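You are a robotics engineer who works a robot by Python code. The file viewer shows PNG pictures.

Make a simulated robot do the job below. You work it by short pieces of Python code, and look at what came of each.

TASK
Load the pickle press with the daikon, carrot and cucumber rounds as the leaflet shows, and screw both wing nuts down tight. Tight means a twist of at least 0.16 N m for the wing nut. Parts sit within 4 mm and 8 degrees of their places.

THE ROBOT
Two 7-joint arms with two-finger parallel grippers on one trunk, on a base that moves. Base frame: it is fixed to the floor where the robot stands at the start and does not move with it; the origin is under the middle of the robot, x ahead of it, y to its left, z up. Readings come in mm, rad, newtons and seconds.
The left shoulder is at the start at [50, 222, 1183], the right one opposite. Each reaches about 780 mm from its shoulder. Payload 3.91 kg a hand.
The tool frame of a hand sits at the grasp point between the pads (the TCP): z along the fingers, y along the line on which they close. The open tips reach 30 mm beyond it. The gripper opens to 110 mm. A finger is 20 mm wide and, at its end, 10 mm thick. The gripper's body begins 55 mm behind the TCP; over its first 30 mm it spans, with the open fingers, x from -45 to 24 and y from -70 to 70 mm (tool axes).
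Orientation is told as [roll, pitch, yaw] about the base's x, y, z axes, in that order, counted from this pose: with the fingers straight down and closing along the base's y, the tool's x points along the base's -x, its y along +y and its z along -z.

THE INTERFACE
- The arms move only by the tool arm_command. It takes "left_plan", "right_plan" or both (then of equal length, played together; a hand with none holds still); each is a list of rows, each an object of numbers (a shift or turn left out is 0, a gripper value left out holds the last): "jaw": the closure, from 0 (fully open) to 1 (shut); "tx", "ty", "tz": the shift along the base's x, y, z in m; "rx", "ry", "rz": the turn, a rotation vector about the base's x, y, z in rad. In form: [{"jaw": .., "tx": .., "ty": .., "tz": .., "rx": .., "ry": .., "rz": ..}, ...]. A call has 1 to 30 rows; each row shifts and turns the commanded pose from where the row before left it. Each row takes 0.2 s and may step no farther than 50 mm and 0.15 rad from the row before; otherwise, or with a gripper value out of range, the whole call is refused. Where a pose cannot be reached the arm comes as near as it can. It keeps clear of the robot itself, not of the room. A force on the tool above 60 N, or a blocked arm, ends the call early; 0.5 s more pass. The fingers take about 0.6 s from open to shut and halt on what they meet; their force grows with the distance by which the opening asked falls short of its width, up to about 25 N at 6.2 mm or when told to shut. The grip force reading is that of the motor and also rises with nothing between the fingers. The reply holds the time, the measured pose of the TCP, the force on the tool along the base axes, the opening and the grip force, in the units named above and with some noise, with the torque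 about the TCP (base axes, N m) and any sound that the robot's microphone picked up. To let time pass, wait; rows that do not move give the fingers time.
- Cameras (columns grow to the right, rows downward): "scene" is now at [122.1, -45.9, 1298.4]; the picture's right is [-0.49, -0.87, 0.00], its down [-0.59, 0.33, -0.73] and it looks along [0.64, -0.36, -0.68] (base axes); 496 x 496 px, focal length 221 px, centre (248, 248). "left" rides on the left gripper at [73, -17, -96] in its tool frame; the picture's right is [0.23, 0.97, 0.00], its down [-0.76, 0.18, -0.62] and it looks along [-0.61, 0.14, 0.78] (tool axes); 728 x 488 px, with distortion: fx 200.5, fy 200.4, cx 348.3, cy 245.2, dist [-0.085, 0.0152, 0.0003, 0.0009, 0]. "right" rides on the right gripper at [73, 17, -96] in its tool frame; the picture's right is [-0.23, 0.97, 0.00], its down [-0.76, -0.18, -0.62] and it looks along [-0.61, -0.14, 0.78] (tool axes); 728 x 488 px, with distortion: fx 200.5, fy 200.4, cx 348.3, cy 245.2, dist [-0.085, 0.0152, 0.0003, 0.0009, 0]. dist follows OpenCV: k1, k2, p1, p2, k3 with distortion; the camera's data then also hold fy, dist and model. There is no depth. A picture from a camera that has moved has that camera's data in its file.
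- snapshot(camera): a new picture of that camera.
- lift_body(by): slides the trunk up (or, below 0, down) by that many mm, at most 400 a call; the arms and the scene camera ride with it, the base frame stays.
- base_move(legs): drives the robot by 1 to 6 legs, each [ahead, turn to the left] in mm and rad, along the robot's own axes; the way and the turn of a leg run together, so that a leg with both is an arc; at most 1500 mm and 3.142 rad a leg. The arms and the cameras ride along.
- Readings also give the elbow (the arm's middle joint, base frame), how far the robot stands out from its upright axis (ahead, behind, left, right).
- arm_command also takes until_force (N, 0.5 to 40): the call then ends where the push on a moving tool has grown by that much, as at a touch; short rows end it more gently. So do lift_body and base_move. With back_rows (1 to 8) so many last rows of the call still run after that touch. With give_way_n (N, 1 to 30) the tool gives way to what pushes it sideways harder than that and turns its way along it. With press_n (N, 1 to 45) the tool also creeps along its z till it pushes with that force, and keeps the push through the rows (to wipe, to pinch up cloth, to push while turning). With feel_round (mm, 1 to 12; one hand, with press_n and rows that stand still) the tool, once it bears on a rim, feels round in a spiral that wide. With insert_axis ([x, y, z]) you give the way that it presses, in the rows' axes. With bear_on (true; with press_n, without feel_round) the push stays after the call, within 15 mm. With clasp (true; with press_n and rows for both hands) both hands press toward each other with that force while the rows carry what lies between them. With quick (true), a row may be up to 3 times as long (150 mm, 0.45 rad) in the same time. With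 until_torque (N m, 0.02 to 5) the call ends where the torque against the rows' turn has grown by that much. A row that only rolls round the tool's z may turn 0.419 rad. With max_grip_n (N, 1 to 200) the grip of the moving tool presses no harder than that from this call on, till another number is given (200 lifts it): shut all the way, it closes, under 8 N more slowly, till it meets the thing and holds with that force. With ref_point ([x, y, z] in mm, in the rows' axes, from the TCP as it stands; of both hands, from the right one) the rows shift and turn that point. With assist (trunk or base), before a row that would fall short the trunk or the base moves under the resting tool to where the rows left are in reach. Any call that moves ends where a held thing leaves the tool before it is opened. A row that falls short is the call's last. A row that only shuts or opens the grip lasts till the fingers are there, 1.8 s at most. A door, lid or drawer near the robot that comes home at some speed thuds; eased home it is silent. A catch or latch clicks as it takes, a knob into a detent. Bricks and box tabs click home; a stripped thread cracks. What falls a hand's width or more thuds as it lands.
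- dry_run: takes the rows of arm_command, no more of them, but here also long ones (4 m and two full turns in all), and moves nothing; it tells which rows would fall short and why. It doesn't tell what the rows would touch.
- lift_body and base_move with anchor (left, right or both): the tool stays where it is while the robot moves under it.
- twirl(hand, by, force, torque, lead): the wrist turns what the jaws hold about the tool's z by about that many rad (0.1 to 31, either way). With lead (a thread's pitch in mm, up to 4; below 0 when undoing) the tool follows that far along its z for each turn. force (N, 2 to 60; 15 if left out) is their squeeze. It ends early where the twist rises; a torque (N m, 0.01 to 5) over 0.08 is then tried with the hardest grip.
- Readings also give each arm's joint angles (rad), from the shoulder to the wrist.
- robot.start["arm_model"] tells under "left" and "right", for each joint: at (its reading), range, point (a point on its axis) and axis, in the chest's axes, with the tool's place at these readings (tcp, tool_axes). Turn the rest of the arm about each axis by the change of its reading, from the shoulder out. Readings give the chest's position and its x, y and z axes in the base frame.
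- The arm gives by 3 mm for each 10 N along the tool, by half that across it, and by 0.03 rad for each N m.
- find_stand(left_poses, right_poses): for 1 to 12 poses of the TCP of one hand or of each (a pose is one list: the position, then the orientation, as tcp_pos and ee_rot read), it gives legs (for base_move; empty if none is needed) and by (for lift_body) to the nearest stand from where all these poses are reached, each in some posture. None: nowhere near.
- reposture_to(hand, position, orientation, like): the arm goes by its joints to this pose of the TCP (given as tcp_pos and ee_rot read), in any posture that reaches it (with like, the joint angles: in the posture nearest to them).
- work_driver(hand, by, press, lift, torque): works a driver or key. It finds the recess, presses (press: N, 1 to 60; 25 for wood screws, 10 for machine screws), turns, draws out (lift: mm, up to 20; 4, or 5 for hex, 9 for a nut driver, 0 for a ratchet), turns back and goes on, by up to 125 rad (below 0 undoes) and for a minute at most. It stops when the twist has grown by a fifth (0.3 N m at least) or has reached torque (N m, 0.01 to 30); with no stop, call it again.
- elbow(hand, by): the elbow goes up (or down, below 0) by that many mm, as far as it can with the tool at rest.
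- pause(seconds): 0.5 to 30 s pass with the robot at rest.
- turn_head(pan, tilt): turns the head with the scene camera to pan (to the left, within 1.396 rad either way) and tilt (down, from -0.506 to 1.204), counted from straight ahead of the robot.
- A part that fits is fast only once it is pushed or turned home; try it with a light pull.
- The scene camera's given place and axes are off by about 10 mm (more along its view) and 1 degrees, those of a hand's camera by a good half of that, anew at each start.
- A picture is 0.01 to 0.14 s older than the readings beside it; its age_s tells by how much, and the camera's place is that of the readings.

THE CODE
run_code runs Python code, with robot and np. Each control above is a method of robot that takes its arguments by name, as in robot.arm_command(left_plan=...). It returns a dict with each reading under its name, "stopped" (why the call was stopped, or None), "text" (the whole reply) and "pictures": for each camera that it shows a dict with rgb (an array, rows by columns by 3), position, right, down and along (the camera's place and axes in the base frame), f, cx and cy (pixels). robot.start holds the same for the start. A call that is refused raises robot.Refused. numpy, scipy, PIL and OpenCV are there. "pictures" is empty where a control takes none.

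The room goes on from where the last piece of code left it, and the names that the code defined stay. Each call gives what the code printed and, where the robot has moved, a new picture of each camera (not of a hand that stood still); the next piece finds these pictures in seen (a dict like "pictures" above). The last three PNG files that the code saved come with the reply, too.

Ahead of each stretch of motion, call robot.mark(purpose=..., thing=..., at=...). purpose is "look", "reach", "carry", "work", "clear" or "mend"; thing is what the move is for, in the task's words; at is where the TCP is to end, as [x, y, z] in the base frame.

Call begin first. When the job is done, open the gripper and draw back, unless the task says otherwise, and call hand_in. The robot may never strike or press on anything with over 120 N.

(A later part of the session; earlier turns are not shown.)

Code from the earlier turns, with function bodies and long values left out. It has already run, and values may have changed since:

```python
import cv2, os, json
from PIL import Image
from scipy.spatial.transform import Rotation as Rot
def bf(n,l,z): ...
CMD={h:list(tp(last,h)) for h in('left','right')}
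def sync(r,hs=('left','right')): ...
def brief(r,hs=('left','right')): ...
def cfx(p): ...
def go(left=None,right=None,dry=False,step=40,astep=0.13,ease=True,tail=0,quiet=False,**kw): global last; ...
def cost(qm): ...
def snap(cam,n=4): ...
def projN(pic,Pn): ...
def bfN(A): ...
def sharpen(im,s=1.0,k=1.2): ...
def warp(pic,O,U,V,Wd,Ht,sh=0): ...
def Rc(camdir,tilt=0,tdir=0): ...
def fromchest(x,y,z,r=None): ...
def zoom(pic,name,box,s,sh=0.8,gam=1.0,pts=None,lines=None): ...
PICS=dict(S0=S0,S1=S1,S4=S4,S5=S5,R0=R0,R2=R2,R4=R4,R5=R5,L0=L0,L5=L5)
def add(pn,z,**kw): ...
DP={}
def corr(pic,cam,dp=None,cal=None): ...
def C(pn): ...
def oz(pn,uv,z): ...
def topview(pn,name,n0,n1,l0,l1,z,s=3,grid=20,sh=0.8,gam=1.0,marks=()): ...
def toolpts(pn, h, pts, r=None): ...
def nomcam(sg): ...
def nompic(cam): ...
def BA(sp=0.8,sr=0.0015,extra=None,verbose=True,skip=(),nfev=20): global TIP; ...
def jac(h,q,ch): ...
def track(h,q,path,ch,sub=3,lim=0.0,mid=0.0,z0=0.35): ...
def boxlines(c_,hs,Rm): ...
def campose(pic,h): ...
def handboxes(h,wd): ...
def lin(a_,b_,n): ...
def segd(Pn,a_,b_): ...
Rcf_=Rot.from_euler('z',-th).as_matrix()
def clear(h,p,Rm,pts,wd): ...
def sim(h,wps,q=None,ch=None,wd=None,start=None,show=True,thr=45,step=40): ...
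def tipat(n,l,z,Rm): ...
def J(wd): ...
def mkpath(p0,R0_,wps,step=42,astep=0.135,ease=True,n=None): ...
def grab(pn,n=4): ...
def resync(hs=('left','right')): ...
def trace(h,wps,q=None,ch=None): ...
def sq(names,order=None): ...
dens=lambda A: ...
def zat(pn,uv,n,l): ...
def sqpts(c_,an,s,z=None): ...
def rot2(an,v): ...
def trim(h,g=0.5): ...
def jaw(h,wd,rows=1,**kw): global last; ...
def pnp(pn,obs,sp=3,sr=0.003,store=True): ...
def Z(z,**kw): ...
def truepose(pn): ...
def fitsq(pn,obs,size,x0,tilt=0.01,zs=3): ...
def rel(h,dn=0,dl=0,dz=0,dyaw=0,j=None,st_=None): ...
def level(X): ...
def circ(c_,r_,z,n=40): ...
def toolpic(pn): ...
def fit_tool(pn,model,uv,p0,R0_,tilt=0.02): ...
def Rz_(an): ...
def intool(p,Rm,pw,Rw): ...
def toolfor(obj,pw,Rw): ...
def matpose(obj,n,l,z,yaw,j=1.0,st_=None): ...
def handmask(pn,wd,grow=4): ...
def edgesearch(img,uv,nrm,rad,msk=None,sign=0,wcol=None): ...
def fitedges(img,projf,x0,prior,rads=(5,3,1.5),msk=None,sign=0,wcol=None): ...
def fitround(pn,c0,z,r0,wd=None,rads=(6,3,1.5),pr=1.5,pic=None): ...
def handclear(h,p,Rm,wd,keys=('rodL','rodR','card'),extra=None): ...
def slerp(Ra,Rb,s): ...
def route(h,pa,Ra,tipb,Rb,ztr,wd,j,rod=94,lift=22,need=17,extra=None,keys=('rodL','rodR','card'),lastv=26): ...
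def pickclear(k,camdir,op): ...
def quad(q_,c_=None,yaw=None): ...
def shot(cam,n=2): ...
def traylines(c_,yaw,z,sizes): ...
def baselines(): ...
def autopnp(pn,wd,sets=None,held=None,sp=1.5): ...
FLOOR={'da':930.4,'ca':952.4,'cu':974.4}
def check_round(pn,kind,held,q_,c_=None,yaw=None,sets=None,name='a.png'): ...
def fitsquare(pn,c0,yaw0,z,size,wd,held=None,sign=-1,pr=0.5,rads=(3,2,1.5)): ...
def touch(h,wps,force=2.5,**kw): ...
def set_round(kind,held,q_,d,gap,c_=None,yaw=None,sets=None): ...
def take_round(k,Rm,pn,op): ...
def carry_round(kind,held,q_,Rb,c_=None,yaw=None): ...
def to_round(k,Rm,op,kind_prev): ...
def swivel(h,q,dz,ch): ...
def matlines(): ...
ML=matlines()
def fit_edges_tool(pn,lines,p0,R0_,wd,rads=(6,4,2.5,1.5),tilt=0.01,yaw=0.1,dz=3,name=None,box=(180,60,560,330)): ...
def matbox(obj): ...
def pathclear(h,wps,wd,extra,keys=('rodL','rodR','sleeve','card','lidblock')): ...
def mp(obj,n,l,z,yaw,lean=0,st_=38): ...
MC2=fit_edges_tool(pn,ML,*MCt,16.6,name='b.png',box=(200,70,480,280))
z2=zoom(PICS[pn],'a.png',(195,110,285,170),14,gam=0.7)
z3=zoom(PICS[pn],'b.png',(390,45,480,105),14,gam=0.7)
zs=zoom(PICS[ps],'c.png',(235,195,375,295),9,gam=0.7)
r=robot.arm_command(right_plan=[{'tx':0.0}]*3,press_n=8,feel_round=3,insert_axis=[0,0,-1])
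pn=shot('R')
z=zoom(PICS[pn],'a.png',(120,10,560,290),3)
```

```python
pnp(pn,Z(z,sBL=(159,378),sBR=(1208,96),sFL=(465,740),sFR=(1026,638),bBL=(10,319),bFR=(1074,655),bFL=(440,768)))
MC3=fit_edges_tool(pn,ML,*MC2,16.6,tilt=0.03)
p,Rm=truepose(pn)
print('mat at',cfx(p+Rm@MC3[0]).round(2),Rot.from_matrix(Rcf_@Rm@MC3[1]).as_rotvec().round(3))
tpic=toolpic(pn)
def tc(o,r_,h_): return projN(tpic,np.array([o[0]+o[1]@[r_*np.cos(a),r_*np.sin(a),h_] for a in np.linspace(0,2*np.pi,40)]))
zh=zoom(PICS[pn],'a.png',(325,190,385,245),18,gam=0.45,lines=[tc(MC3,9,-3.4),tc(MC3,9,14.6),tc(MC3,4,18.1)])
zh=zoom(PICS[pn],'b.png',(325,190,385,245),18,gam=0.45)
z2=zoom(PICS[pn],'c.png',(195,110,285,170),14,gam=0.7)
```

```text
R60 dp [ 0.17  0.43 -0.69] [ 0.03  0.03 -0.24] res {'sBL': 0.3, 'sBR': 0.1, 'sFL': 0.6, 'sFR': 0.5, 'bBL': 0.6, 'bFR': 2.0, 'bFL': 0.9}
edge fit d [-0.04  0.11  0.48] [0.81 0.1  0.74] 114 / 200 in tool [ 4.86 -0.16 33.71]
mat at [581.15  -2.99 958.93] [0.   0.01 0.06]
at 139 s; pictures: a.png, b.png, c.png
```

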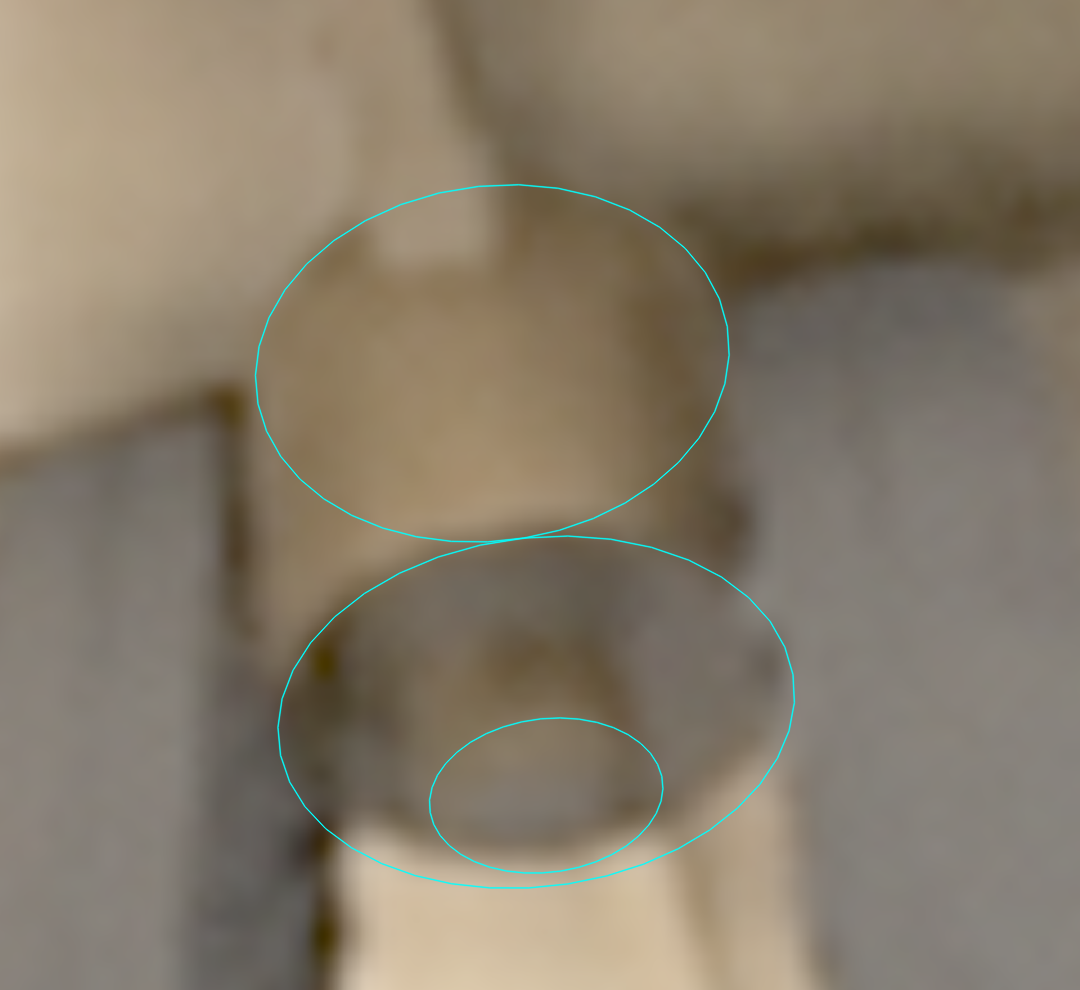

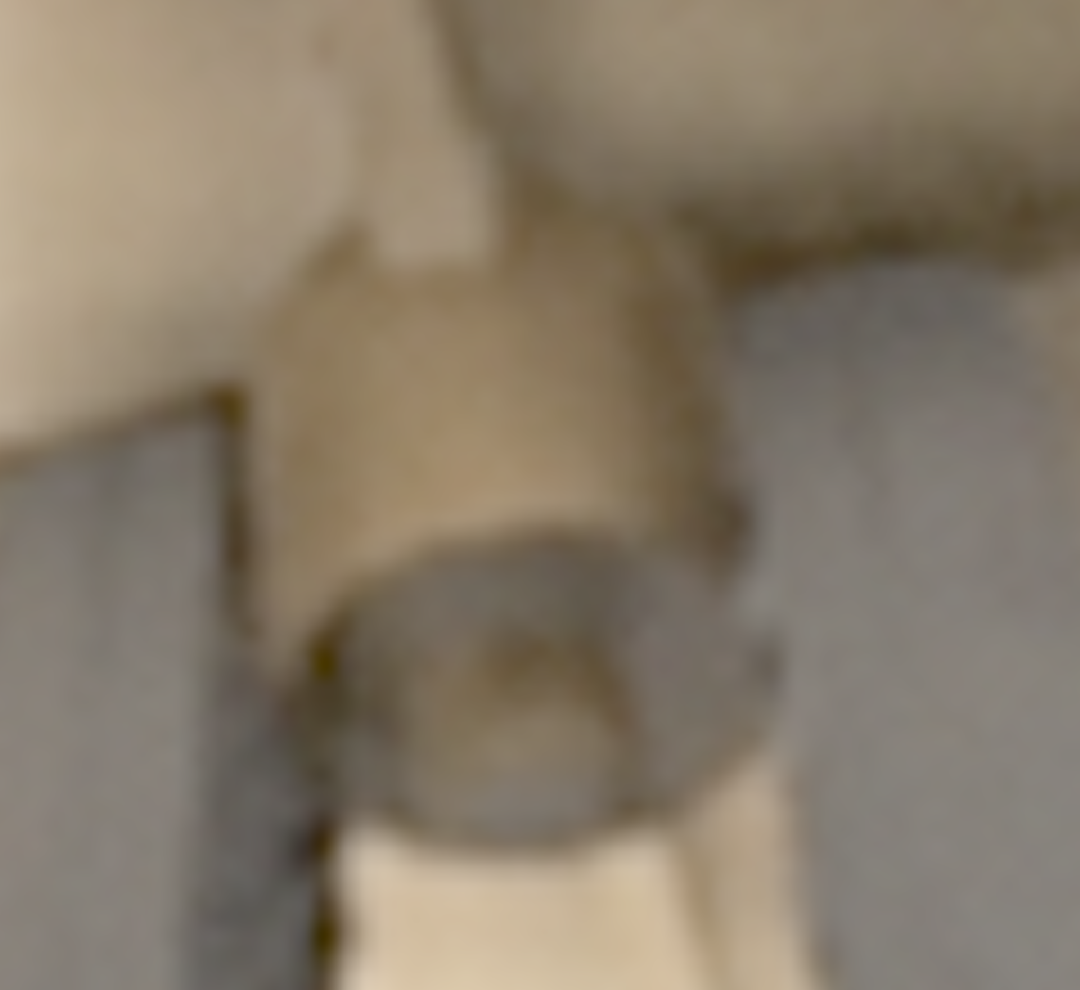

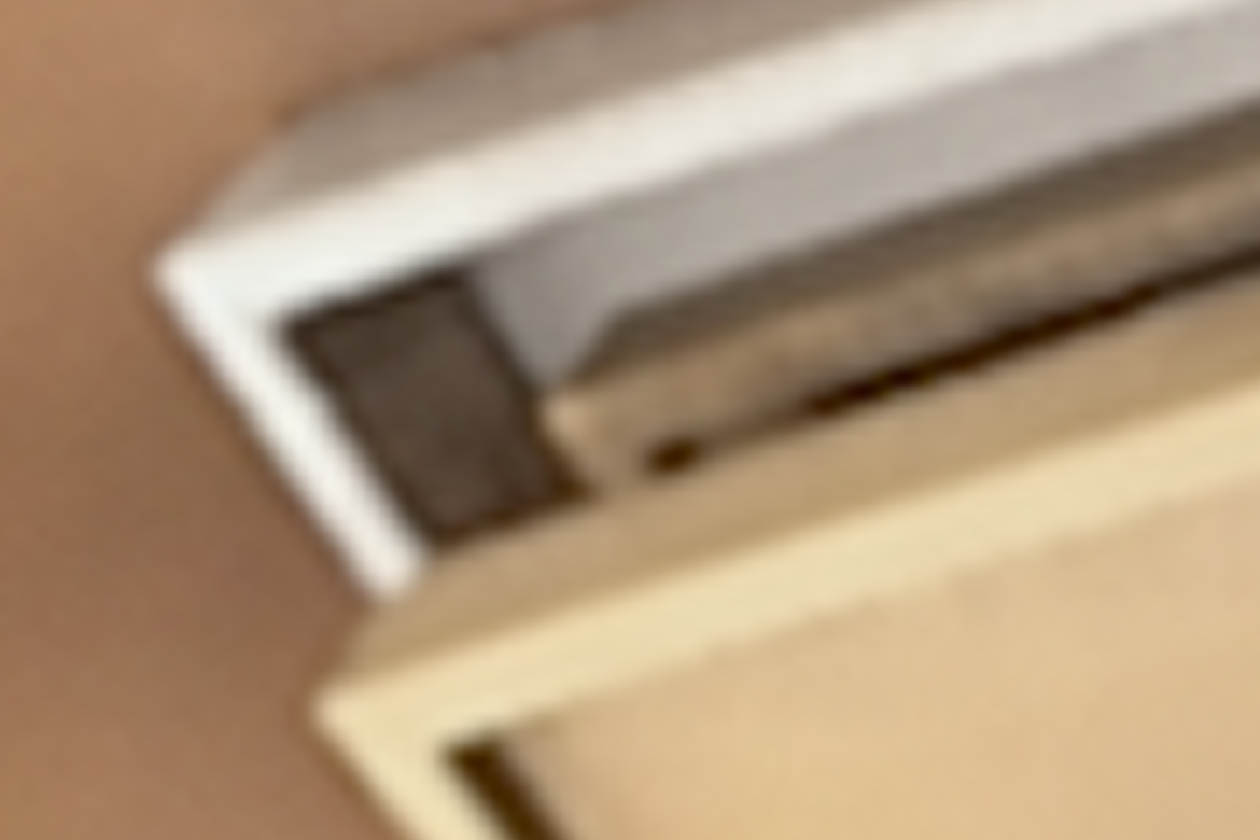

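```python
z3=zoom(PICS[pn],'b.png',(390,45,480,105),14,gam=0.7)
print('m1',oz(pn,z2(535,405),933.8),oz(pn,z2(612,312),926.4))
print('m2',oz(pn,z2(308,710),958.9))
print('tray',oz(pn,z2(148,265),941.1),'inner',oz(pn,z2(275,323),941.1))
print(sorted(PICS.keys(),key=lambda k:int(k[1:]) if k[1:].isdigit() else 0))
```

```text
m1 [635.5  58.1 933.8] [636.   56.5 926.4]
m2 [635.8  58.7 958.9]
tray [646.5  65.4 941.1] inner [643.3  62.  941.1]
['S0', 'R0', 'L0', 'S1', 'R2', 'R3', 'S4', 'R4', 'S5', 'R5', 'L5', 'S6', 'R6', 'L6', 'R7', 'R8', 'S8', 'R9', 'R10', 'S10', 'R11', 'S11', 'R12', 'S12', 'R13', 'S13', 'R14', 'S14', 'R15', 'S15', 'R16', 'R17', 'R18', 'S19', 'R19', 'L19', 'S20', 'R20', 'L20', 'R21', 'L21', 'S22', 'R22', 'L22', 'L31', 'L32', 'L33', 'L34', 'L35', 'L36', 'L37', 'L38', 'L39', 'L40', 'L41', 'L42', 'L43', 'L44', 'L45', 'L46', 'L47', 'L48', 'L49', 'L50', 'R51', 'L52', 'R53', 'R54', 'R55', 'R56', 'R57', 'R58', 'S59', 'R60']
at 139 s; pictures: b.png
```

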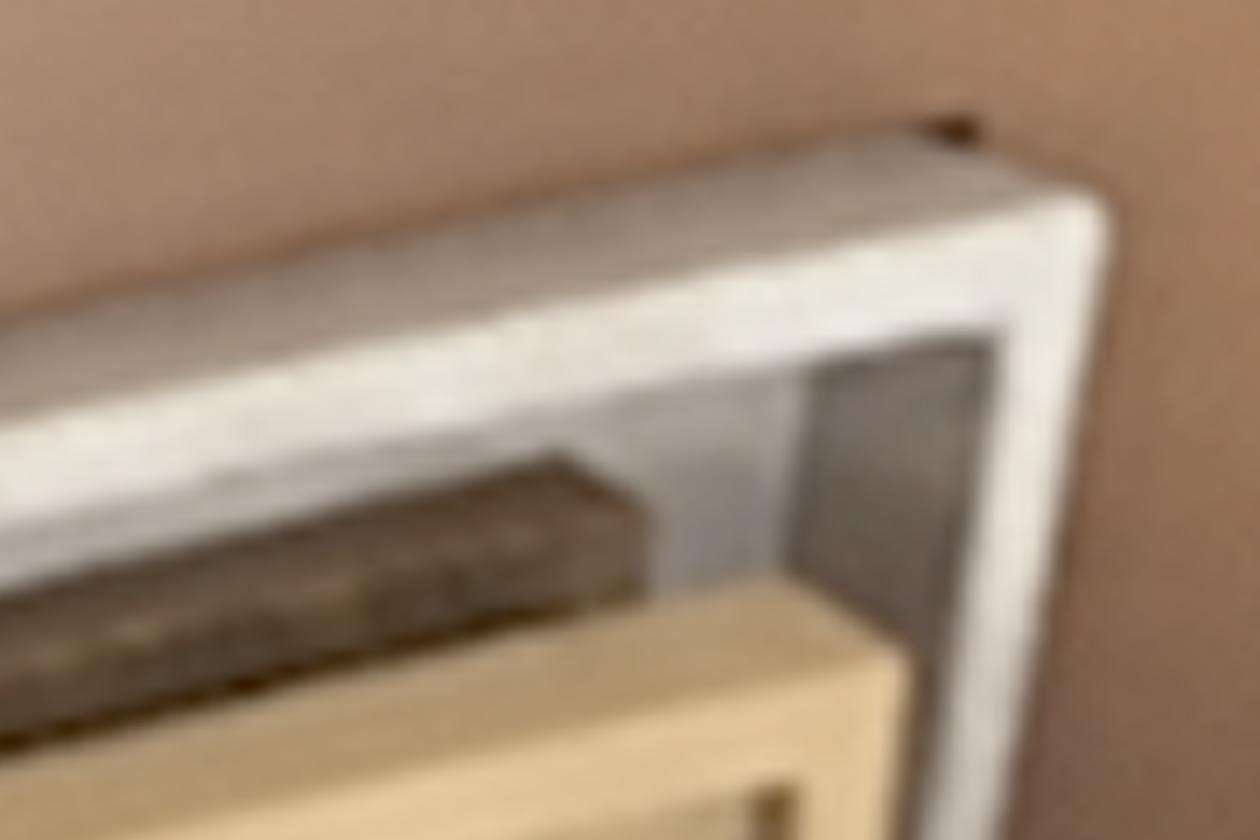

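```python
print('m1',oz(pn,z3(655,503),933.8),oz(pn,z3(560,452),926.4))
print('m2',oz(pn,z3(915,655),958.9),oz(pn,z3(785,575),951.5))
print('tray',oz(pn,z3(1113,200),941.1),'inner',oz(pn,z3(1003,330),941.1))
for k in ['R14','R15','R16','R17','R18','R19','R20','R21','R22','L22','L31','L32']:
    h={'R':'right','L':'left'}[k[0]];print(k,cfx(campose(PICS[k],h)[0]).round(0),k in DP)
ims=[cv2.resize(PICS[k]['rgb'],(485,325)) for k in ['R14','R15','R16','R17','R18','R19','R20','R21','R22']]
Image.fromarray(np.vstack([np.hstack(ims[i:i+3]) for i in (0,3,6)])).save('a.png')
```

```text
m1 [641.3 -59.1 933.8] [641.5 -58.1 926.4]
m2 [642.8 -57.8 958.9] [643.4 -56.6 951.5]
tray [649.8 -70.6 941.1] inner [646.6 -67.7 941.1]
R14 [ 680.    7. 1037.] True
R15 [ 886. -327. 1001.] True
R16 [ 897. -334.  948.] True
R17 [ 897. -334.  948.] False
R18 [ 873. -329. 1028.] False
R19 [ 707.   -7. 1051.] False
R20 [577. -11. 974.] True
R21 [576.  -9. 966.] True
R22 [ 628. -256. 1088.] False
L22 [532. 264. 981.] False
L31 [534. 265. 957.] False
L32 [553.  23. 992.] True
Traceback (most recent call last):
  File "code95", line 7, in <module>
    Image.fromarray(np.vstack([np.hstack(ims[i:i+3]) for i in (0,3,6)])).save('a.png')
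    ~~~~~~~~~~~~~~~^^^^^^^^^^^^^^^^^^^^^^^^^^^^^^^^^^^^^^^^^^^^^^^^^^^^^
TypeError: Cannot handle this data type: (1, 1, 3), <f8
at 139 s; pictures: none, as the robot has not moved
```

```python
ims=[cv2.resize(np.clip(PICS[k]['rgb'],0,255).astype(np.uint8),(485,325)) for k in ['R10','R11','R12','R13','R14','R19','R20','R21','L32']]
Image.fromarray(np.vstack([np.hstack(ims[i:i+3]) for i in (0,3,6)])).save('a.png')
for k in ['R10','R11','R12','R13','R14','R19']:
    print(k,projN(C(k),bfN(np.array([[580.5,-6,927.]]))))
```

```text
R10 [[-238.82 -809.06]]
R11 [[290.07 249.98]]
R12 [[285.24 260.92]]
R13 [[281.49 261.75]]
R14 [[276.14 222.03]]
R19 [[324.61 309.59]]
at 139 s; pictures: a.png
```

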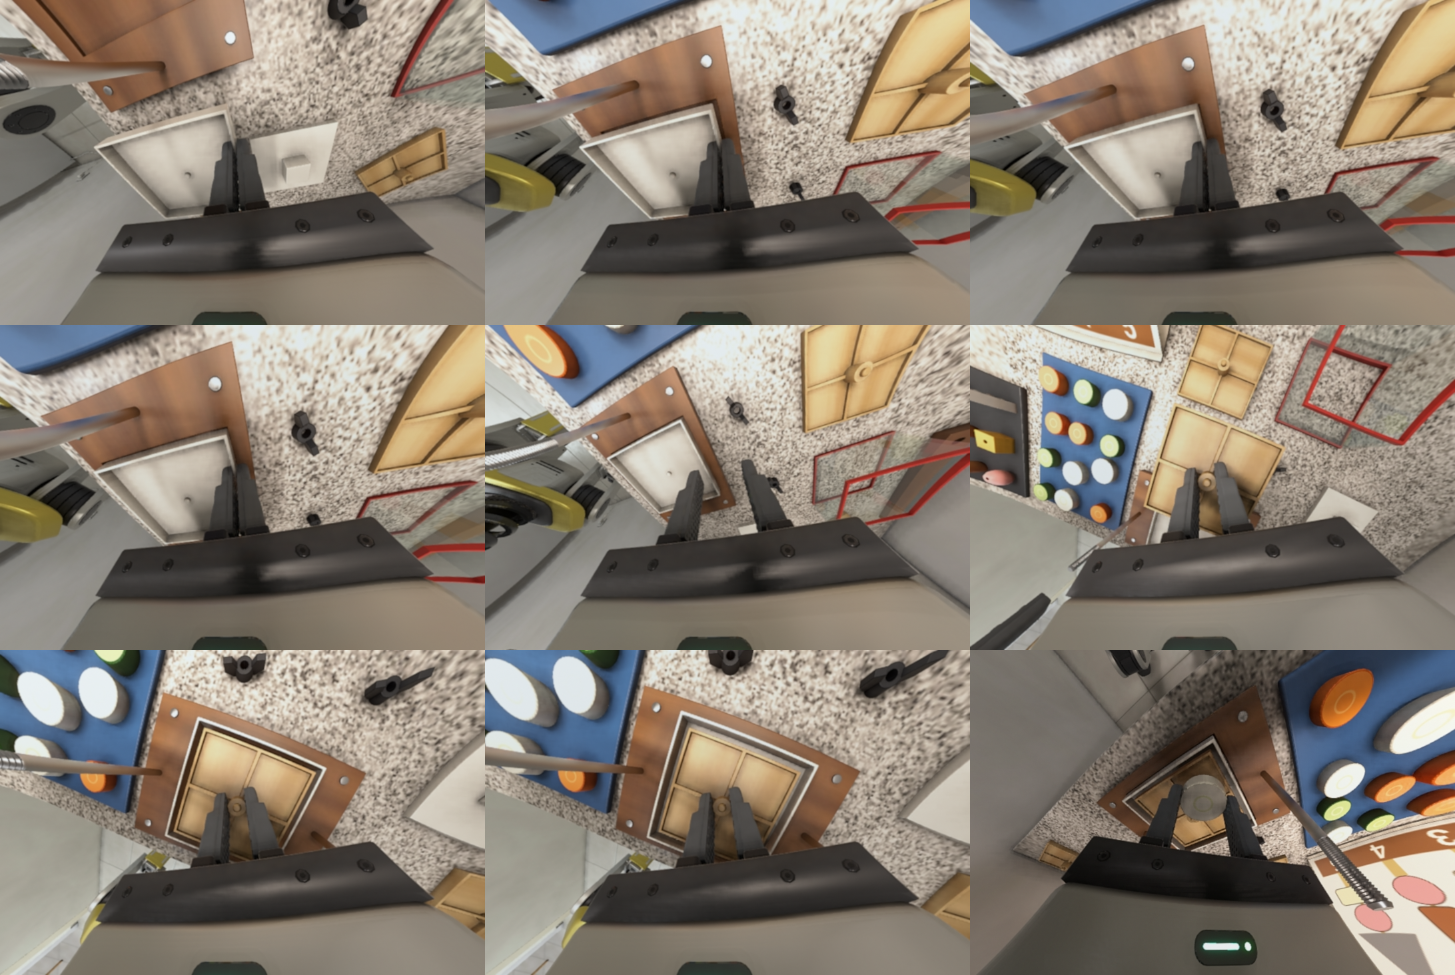

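```python
from scipy.ndimage import map_coordinates
import matplotlib
matplotlib.use('Agg')
import matplotlib.pyplot as plt
def prof(pn,c_,yaw,zs,ts,side=58.3):
    pic=C(pn);im=PICS[pn]['rgb'].astype(float).mean(2);out=[]
    for zz in zs:
        P=np.array([np.r_[np.array(c_)+rot2(yaw,(side,t)),zz] for t in ts]);uv=projN(pic,bfN(P))
        out.append(map_coordinates(im,[uv[:,1],uv[:,0]],order=3).mean())
    return np.array(out)
zs=np.arange(890,975,0.25)
fig,ax=plt.subplots(3,1,figsize=(13,10))
for a,k,c_,yw in zip(ax,['R56','R58','R60'],[(580.5,-5.63),(577.13,-7.32),(581.15,-2.99)],[0.022,0.03,0.06]):
    for t0 in(-45,-25,25,45):
        a.plot(zs,prof(k,c_,yw,zs,np.linspace(t0-8,t0+8,17)),label=str(t0))
    a.set_xticks(range(890,976,4));a.grid();a.set_title(k);a.legend()
plt.tight_layout();plt.savefig('a.png',dpi=90)
```

```text
Traceback (most recent call last):
  File "code97", line 2, in <module>
    import matplotlib
ModuleNotFoundError: No module named 'matplotlib'
at 139 s; pictures: none, as the robot has not moved
```

```python
def wallview(pn,c_,yaw,side,z0,z1,s=10,t0=-64,t1=64):
    pic=C(pn);ts=np.arange(t1,t0,-1/s);zs=np.arange(z1,z0,-1/s)
    u=rot2(yaw,(1,0));v=rot2(yaw,(0,1));T_,Z_=np.meshgrid(ts,zs)
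    P=np.stack([c_[0]+u[0]*side+v[0]*T_,c_[1]+u[1]*side+v[1]*T_,Z_],-1).reshape(-1,3);uv=projN(pic,bfN(P)).reshape(len(zs),len(ts),2).astype(np.float32)
    o=cv2.remap(np.clip(PICS[pn]['rgb'],0,255).astype(np.uint8),uv[...,0],uv[...,1],cv2.INTER_CUBIC);o=(255*(o/255.)**0.7).astype(np.uint8).copy()
    for zz in range(int(z0)+1,int(z1)):
        y=int((z1-zz)*s);cv2.line(o,(0,y),(25 if zz%5==0 else 10,y),(0,255,255),1)
        cv2.line(o,(o.shape[1]//2,y),(o.shape[1]//2+(12 if zz%5==0 else 5),y),(0,255,255),1)
        if zz%5==0: cv2.putText(o,str(zz),(28,y+4),0,0.45,(0,255,255),1)
    return o
Image.fromarray(wallview('R58',(577.13,-7.32),0.03,58.3,905,968)).save('a.png')
Image.fromarray(wallview('R60',(581.15,-2.99),0.06,58.3,905,968)).save('b.png')
```

```text
at 139 s; pictures: a.png, b.png
```

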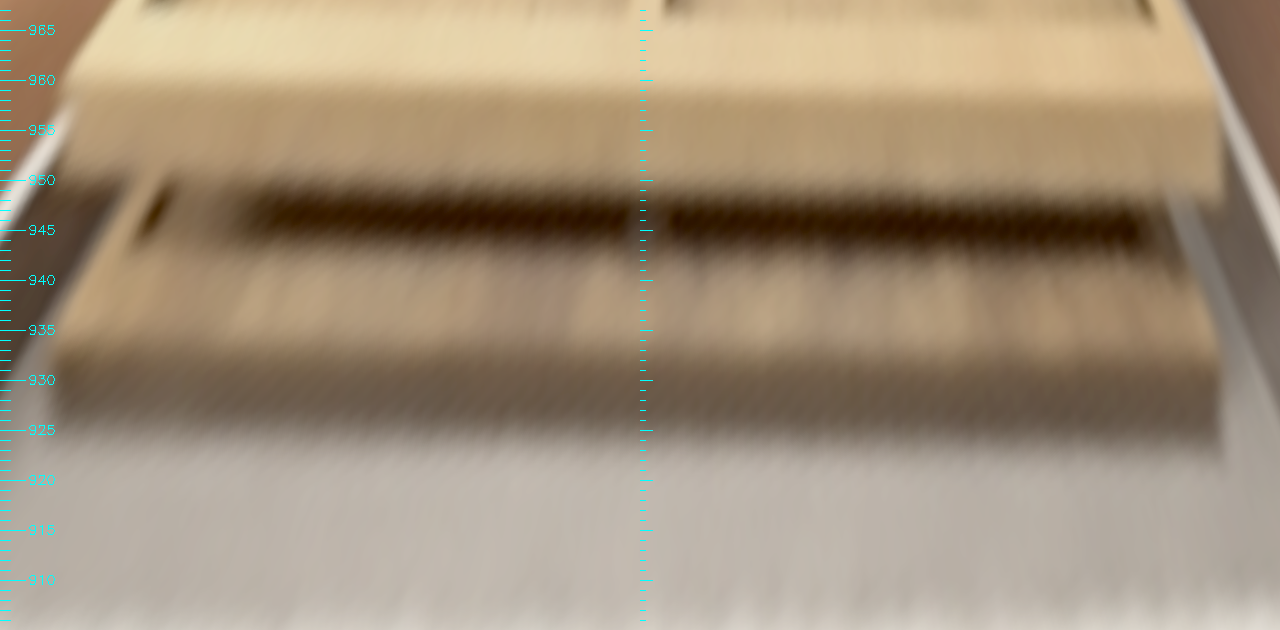

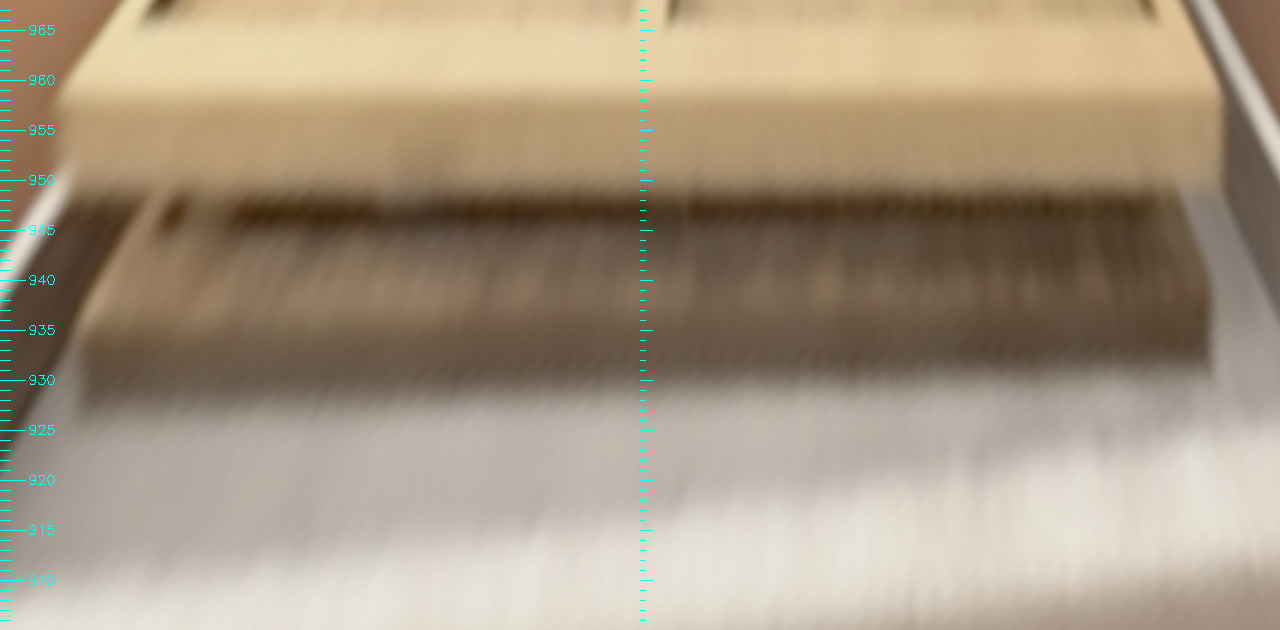

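```python
robot.mark(purpose='mend',thing='second mat',at=[float(x) for x in CMD['right'][0]+bf(-1.6,-2.2,0)])
r=go(right=[rel('right',-0.5,-0.4,-1.8,0,None,2),rel('right',-1.6,-2.2,-1.8,-0.034,None,1.0)],ease=False,tail=2)
print(r['right_mean force'])
pn=shot('R');z=zoom(PICS[pn],'a.png',(120,10,560,290),3)
z2=zoom(PICS[pn],'b.png',(195,110,285,170),14,gam=0.7)
z3=zoom(PICS[pn],'c.png',(390,45,480,105),14,gam=0.7)
```

```text
right cf [585.2  -2.9 993.1] rpy [0.012, -0.251, 3.163] F [-1.0, 0.8, 4.8] T [-0.02, 0.02, 0.04] w 16.6 gf 24.7 q [1.71, -0.019, -1.805, 1.141, -1.166, 1.595, 0.824] elb [ 431. -204. 1218.]
t 139.9 chestz 1179.6 stopped None ["right joints allow a turn about the tool's z of: [2.269, -3.84]", 'stops so far: 1']
[-0.41, 0.32, 4.38]
at 140 s; pictures: scene, a.png, b.png, c.png
```

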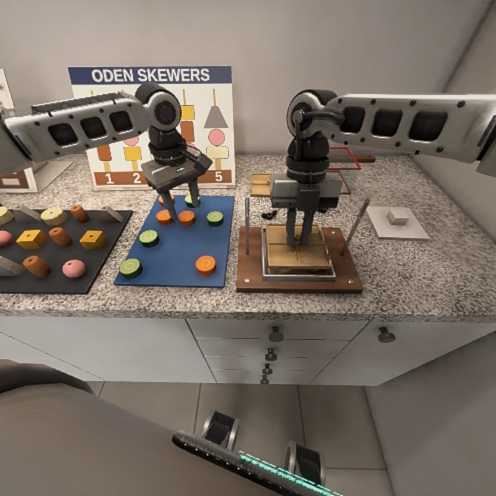

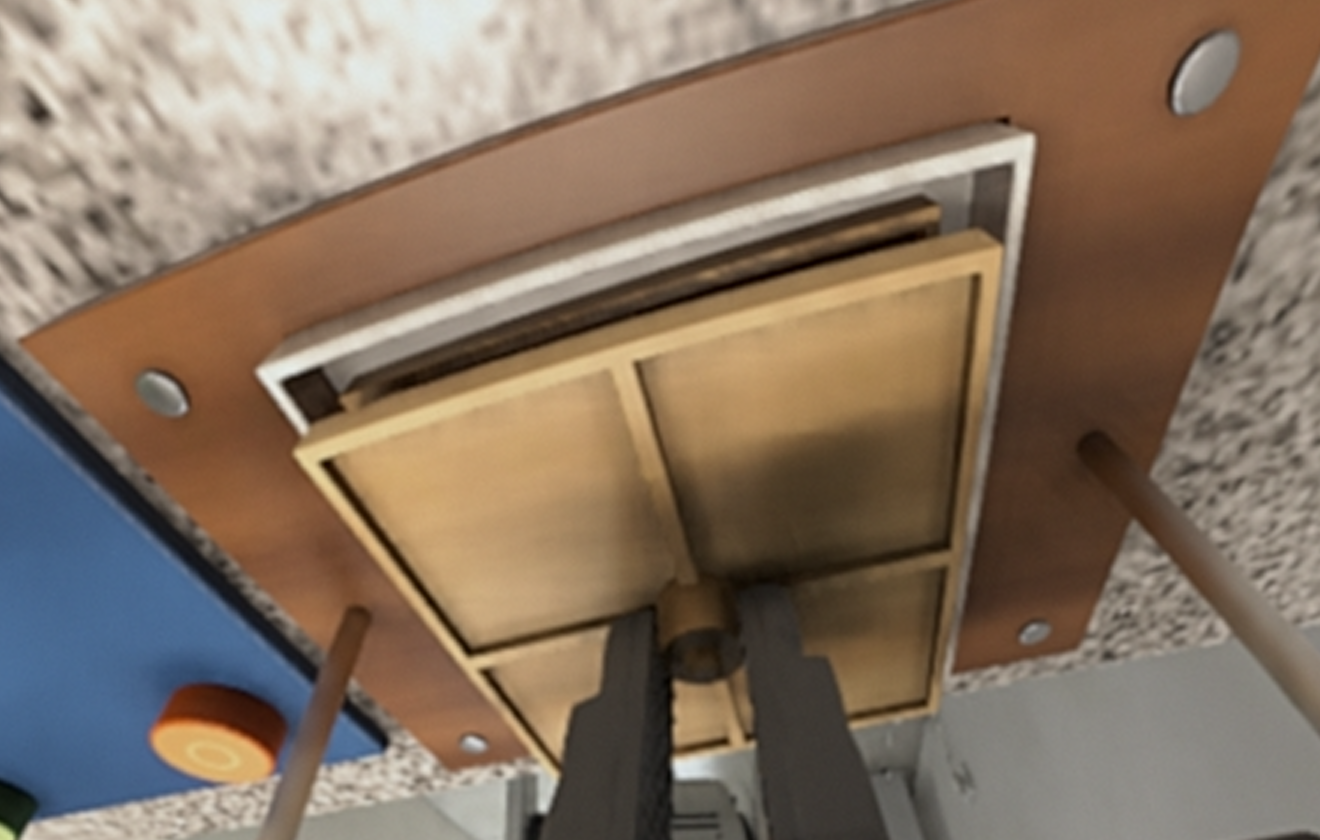

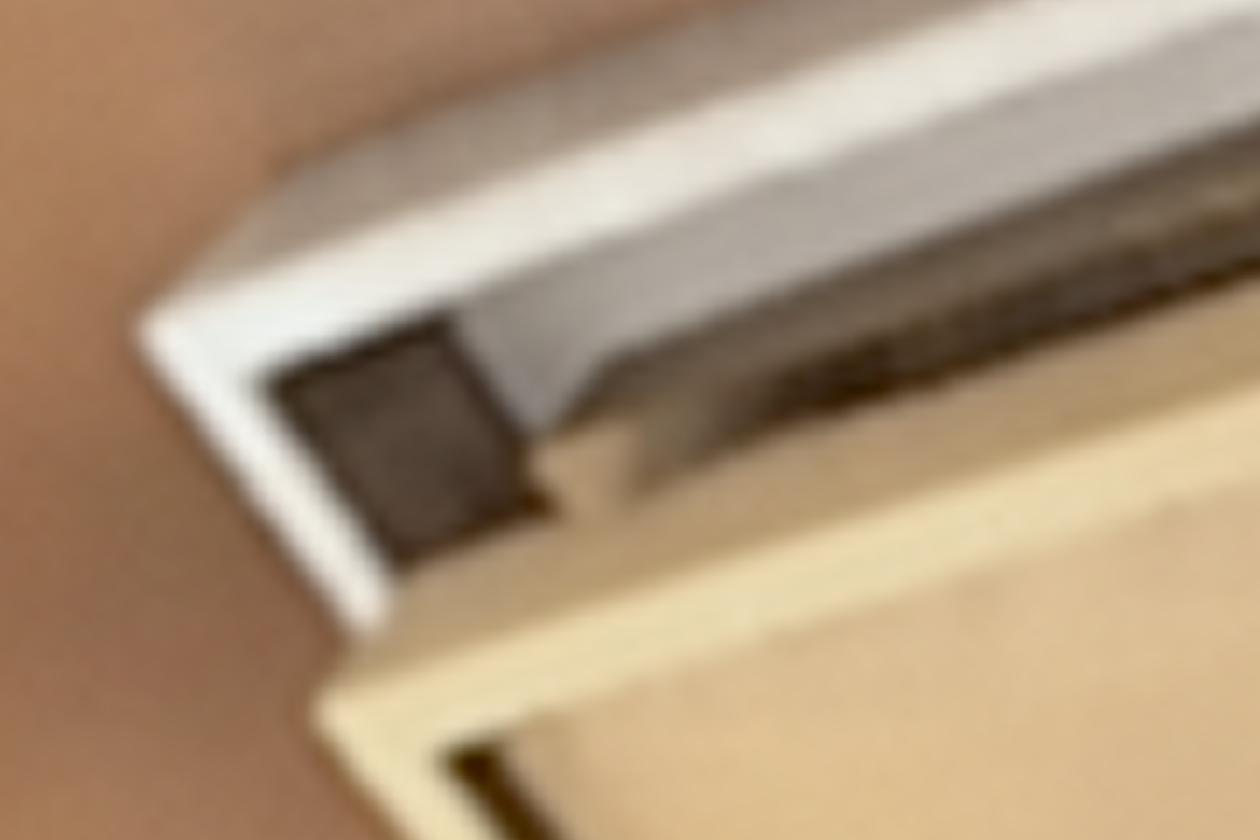

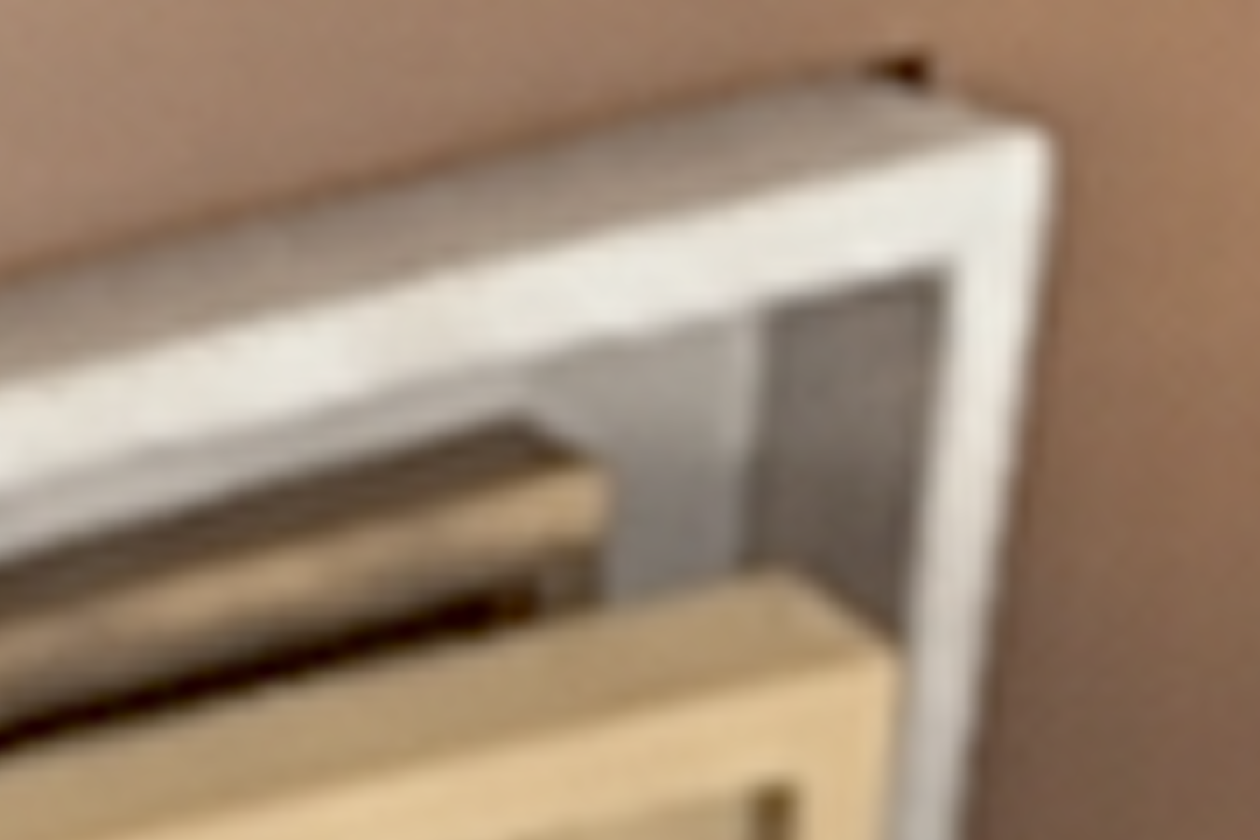

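```python
pnp(pn,Z(z,sBL=(162,393),sBR=(1205,72),sFL=(473,743),sFR=(1034,632),bBL=(20,342),bFR=(1083,649),bFL=(448,770)))
def back2(a,b,half):
    a=np.array(a)[:2];b=np.array(b)[:2];v=a-b;yaw=np.arctan2(-v[0],v[1]);return ((a+b)/2-rot2(yaw,(half,0))).round(1),round(yaw,3),round(np.linalg.norm(v),1)
print('m1',back2(oz(pn,z2(517,448),934.6),oz(pn,z3(613,468),934.6),58.3))
print('m2',back2(oz(pn,z2(308,710),958.9),oz(pn,z3(903,655),958.9),58.3))
print('tray',back2(oz(pn,z2(130,320),941.1),oz(pn,z3(1055,135),941.1),67.8),back2(oz(pn,z2(255,382),941.1),oz(pn,z3(953,265),941.1),64.8))
p,Rm=truepose(pn)
print('mat at',cfx(p+Rm@MC3[0]).round(2),Rot.from_matrix(Rcf_@Rm@MC3[1]).as_rotvec().round(3))
```

```text
R61 dp [-0.73 -1.11 -0.13] [ 0.14  0.06 -0.27] res {'sBL': 0.3, 'sBR': 0.2, 'sFL': 0.6, 'sFR': 0.7, 'bBL': 1.0, 'bFR': 1.4, 'bFL': 1.4}
m1 (array([580.3,  -3.3]), np.float64(0.044), np.float64(116.8))
m2 (array([581. ,  -3.3]), np.float64(0.032), np.float64(116.5))
tray (array([580.5,  -4. ]), np.float64(0.021), np.float64(135.8)) (array([580.2,  -4.4]), np.float64(0.026), np.float64(129.9))
mat at [580.94  -3.42 958.8 ] [0.01 0.01 0.03]
at 140 s; pictures: none, as the robot has not moved
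```

```python
r=go(right=[rel('right',-0.9,-1.4,-0.8,-0.022,None,1.0),rel('right',-0.9,-1.4,1.2,-0.008,None,2.0)],ease=False,tail=2)
print(r['right_mean force'])
pn=shot('R');z=zoom(PICS[pn],'a.png',(120,10,560,290),3)
z2=zoom(PICS[pn],'b.png',(195,110,285,170),14,gam=0.7)
z3=zoom(PICS[pn],'c.png',(390,45,480,105),14,gam=0.7)
```

```text
right cf [584.5  -4.8 994.1] rpy [0.012, -0.25, 3.156] F [0.7, 0.6, -0.1] T [0.04, -0.05, 0.01] w 16.6 gf 25.4 q [1.712, -0.009, -1.805, 1.159, -1.166, 1.59, 0.84] elb [ 432. -205. 1217.]
t 141.0 chestz 1179.6 stopped None ["right joints allow a turn about the tool's z of: [2.269, -3.84]", 'stops so far: 1']
[0.3, 0.26, 0.87]
at 141 s; pictures: scene, a.png, b.png, c.png
```

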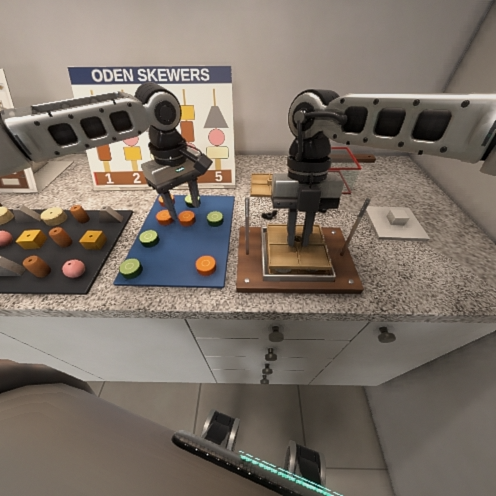

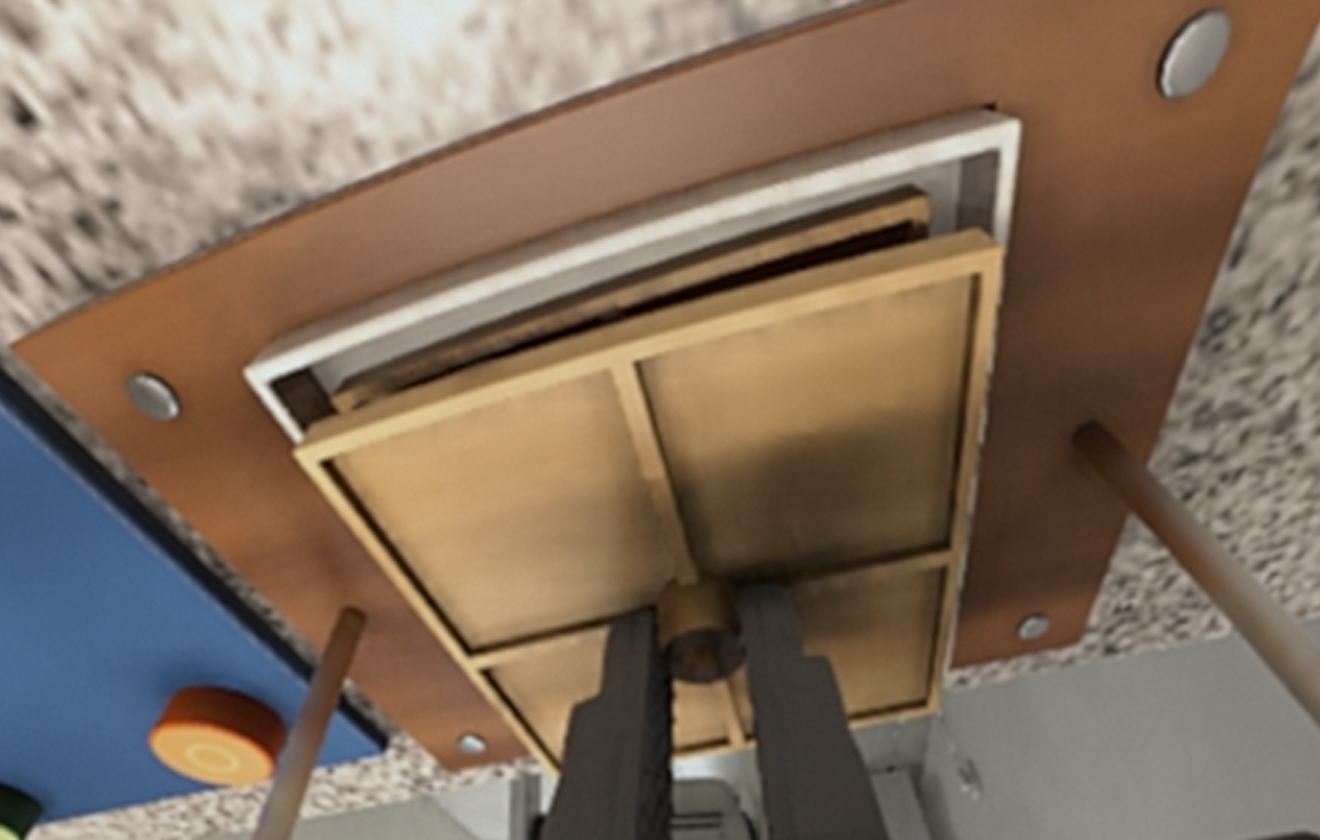

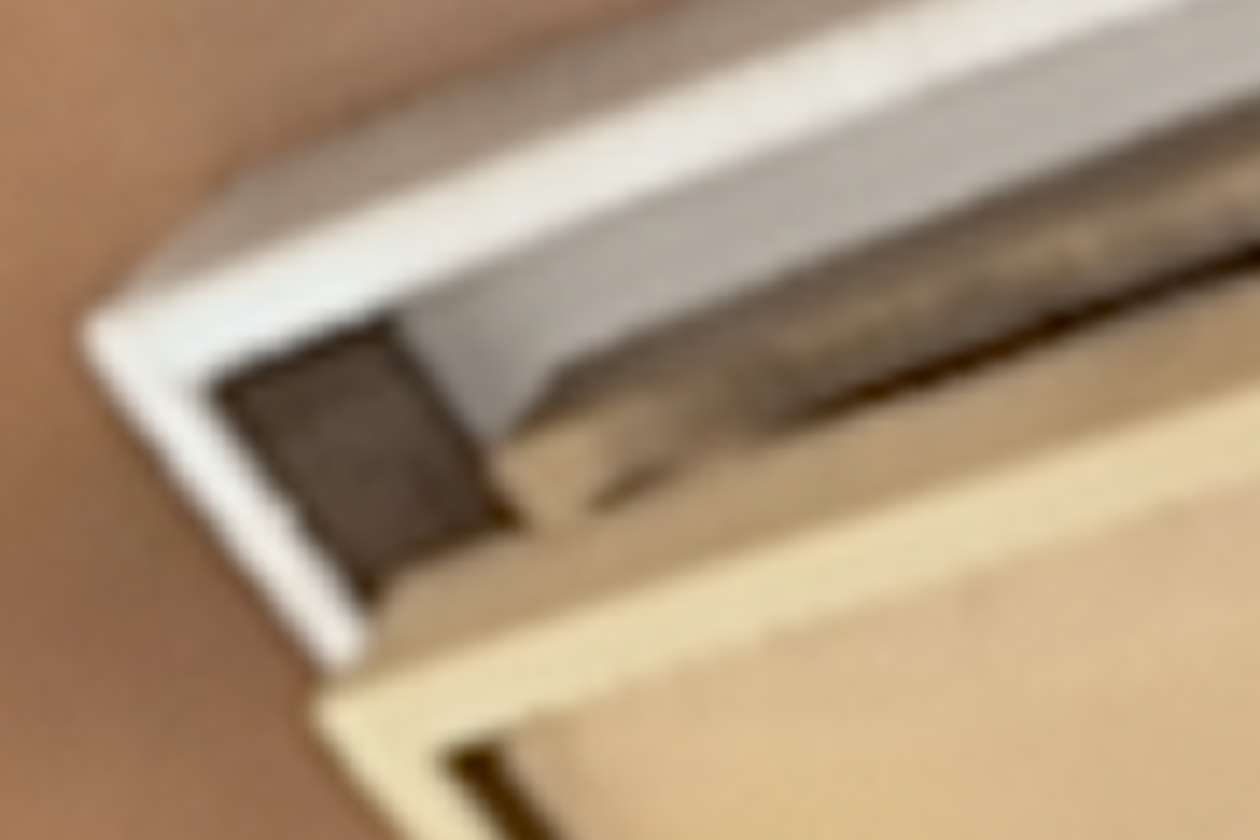

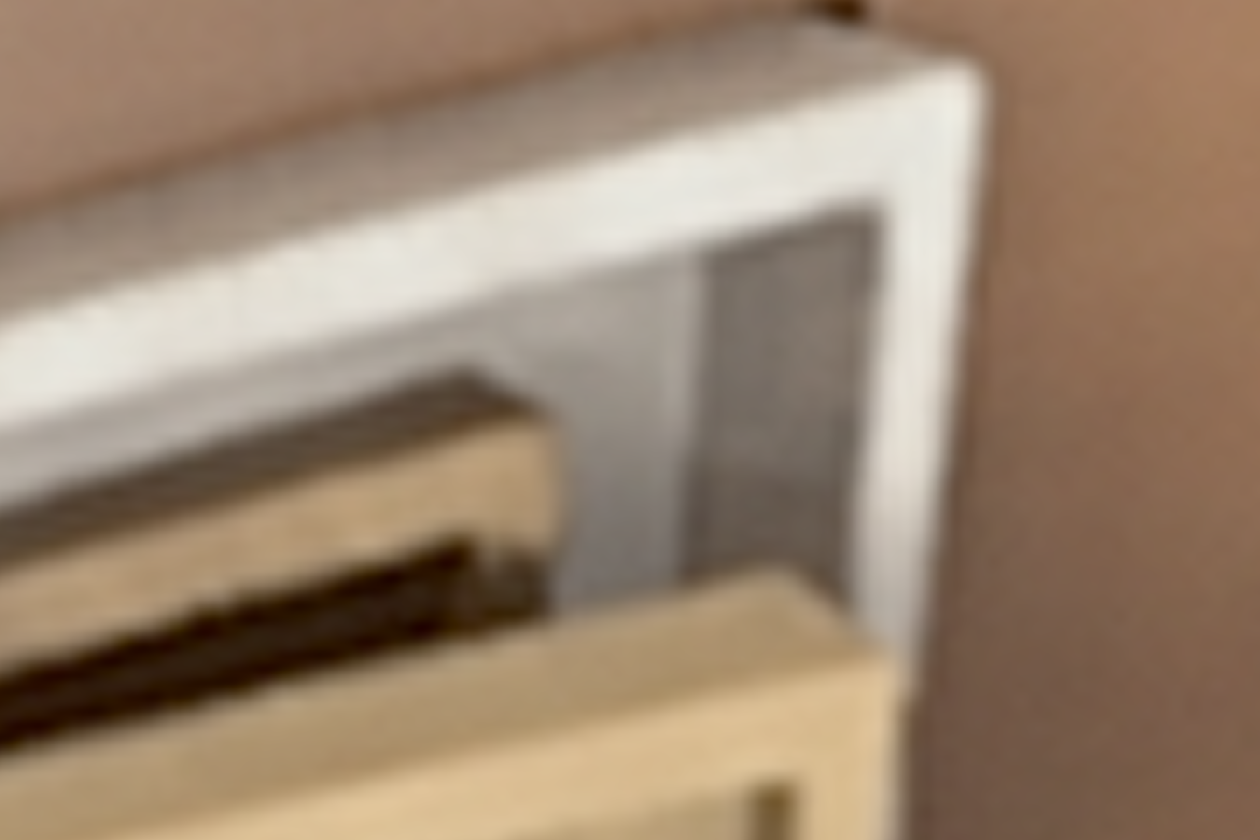

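```python
pnp(pn,Z(z,sBL=(153,396),sBR=(1195,54),sFL=(472,744),sFR=(1033,627),bBL=(11,346),bFR=(1082,644),bFL=(446,772)))
print('m1',back2(oz(pn,z2(482,455),934.6),oz(pn,z3(561,413),934.6),58.3))
print('m2',back2(oz(pn,z2(308,710),958.9),oz(pn,z3(903,655),958.9),58.3))
print('tray',back2(oz(pn,z2(75,323),941.1),oz(pn,z3(988,68),941.1),67.8),back2(oz(pn,z2(203,385),941.1),oz(pn,z3(887,203),941.1),64.8))
p,Rm=truepose(pn)
print('mat at',cfx(p+Rm@MC3[0]).round(2),Rot.from_matrix(Rcf_@Rm@MC3[1]).as_rotvec().round(3))
```

```text
R62 dp [ 0.26 -0.48 -0.5 ] [ 0.06 -0.04 -0.27] res {'sBL': 0.3, 'sBR': 0.2, 'sFL': 0.3, 'sFR': 0.8, 'bBL': 0.7, 'bFR': 0.9, 'bFL': 1.7}
m1 (array([580.2,  -4. ]), np.float64(0.048), np.float64(116.5))
m2 (array([579.6,  -4.8]), np.float64(0.02), np.float64(116.5))
tray (array([580.5,  -4.2]), np.float64(0.022), np.float64(135.5)) (array([580.2,  -4.5]), np.float64(0.026), np.float64(129.6))
mat at [579.64  -4.92 958.81] [0.01 0.01 0.02]
at 141 s; pictures: none, as the robot has not moved
```

```python
FLOOR.update({'da':931.3,'ca':955.4,'cu':979.5})
TRAY=(np.array([581.2,-4.6]),0.026,941.1);MC=np.array([580.6,-5.0])
Rl=CMD['right'][1];Rp=Rc(0.2)
t0=cfx(CMD['right'][0]+30*Rl[:,2]);print(t0)
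wr=[(tipat(t0[0]+3,t0[1],t0[2]+28,Rl),Rl,None,22),(tipat(585,-22,1050,slerp(Rl,Rp,.4)),slerp(Rl,Rp,.4),J(45)),(tipat(598,-75,1090,slerp(Rl,Rp,.8)),slerp(Rl,Rp,.8),J(45)),(tipat(612,-150,1090,Rp),Rp,J(45)),(tipat(630,-255,1060,Rp),Rp,J(45))]
sim('right',wr,wd=30,thr=60);print(pathclear('right',wr,45,None));d=go(right=wr,dry=True)
```

```text
[575.62  -5.41 963.06]
right 11 rows; q [ 1.87  0.51 -1.76  1.16 -1.32  1.64  0.17] elb [ 356. -342. 1255.] maxerr 0.0 {'rodL': (36, 'body', 0), 'rodR': (21, 'tip', 4)}
21.0
11 rows: every row is in reach
at 141 s; pictures: scene
```

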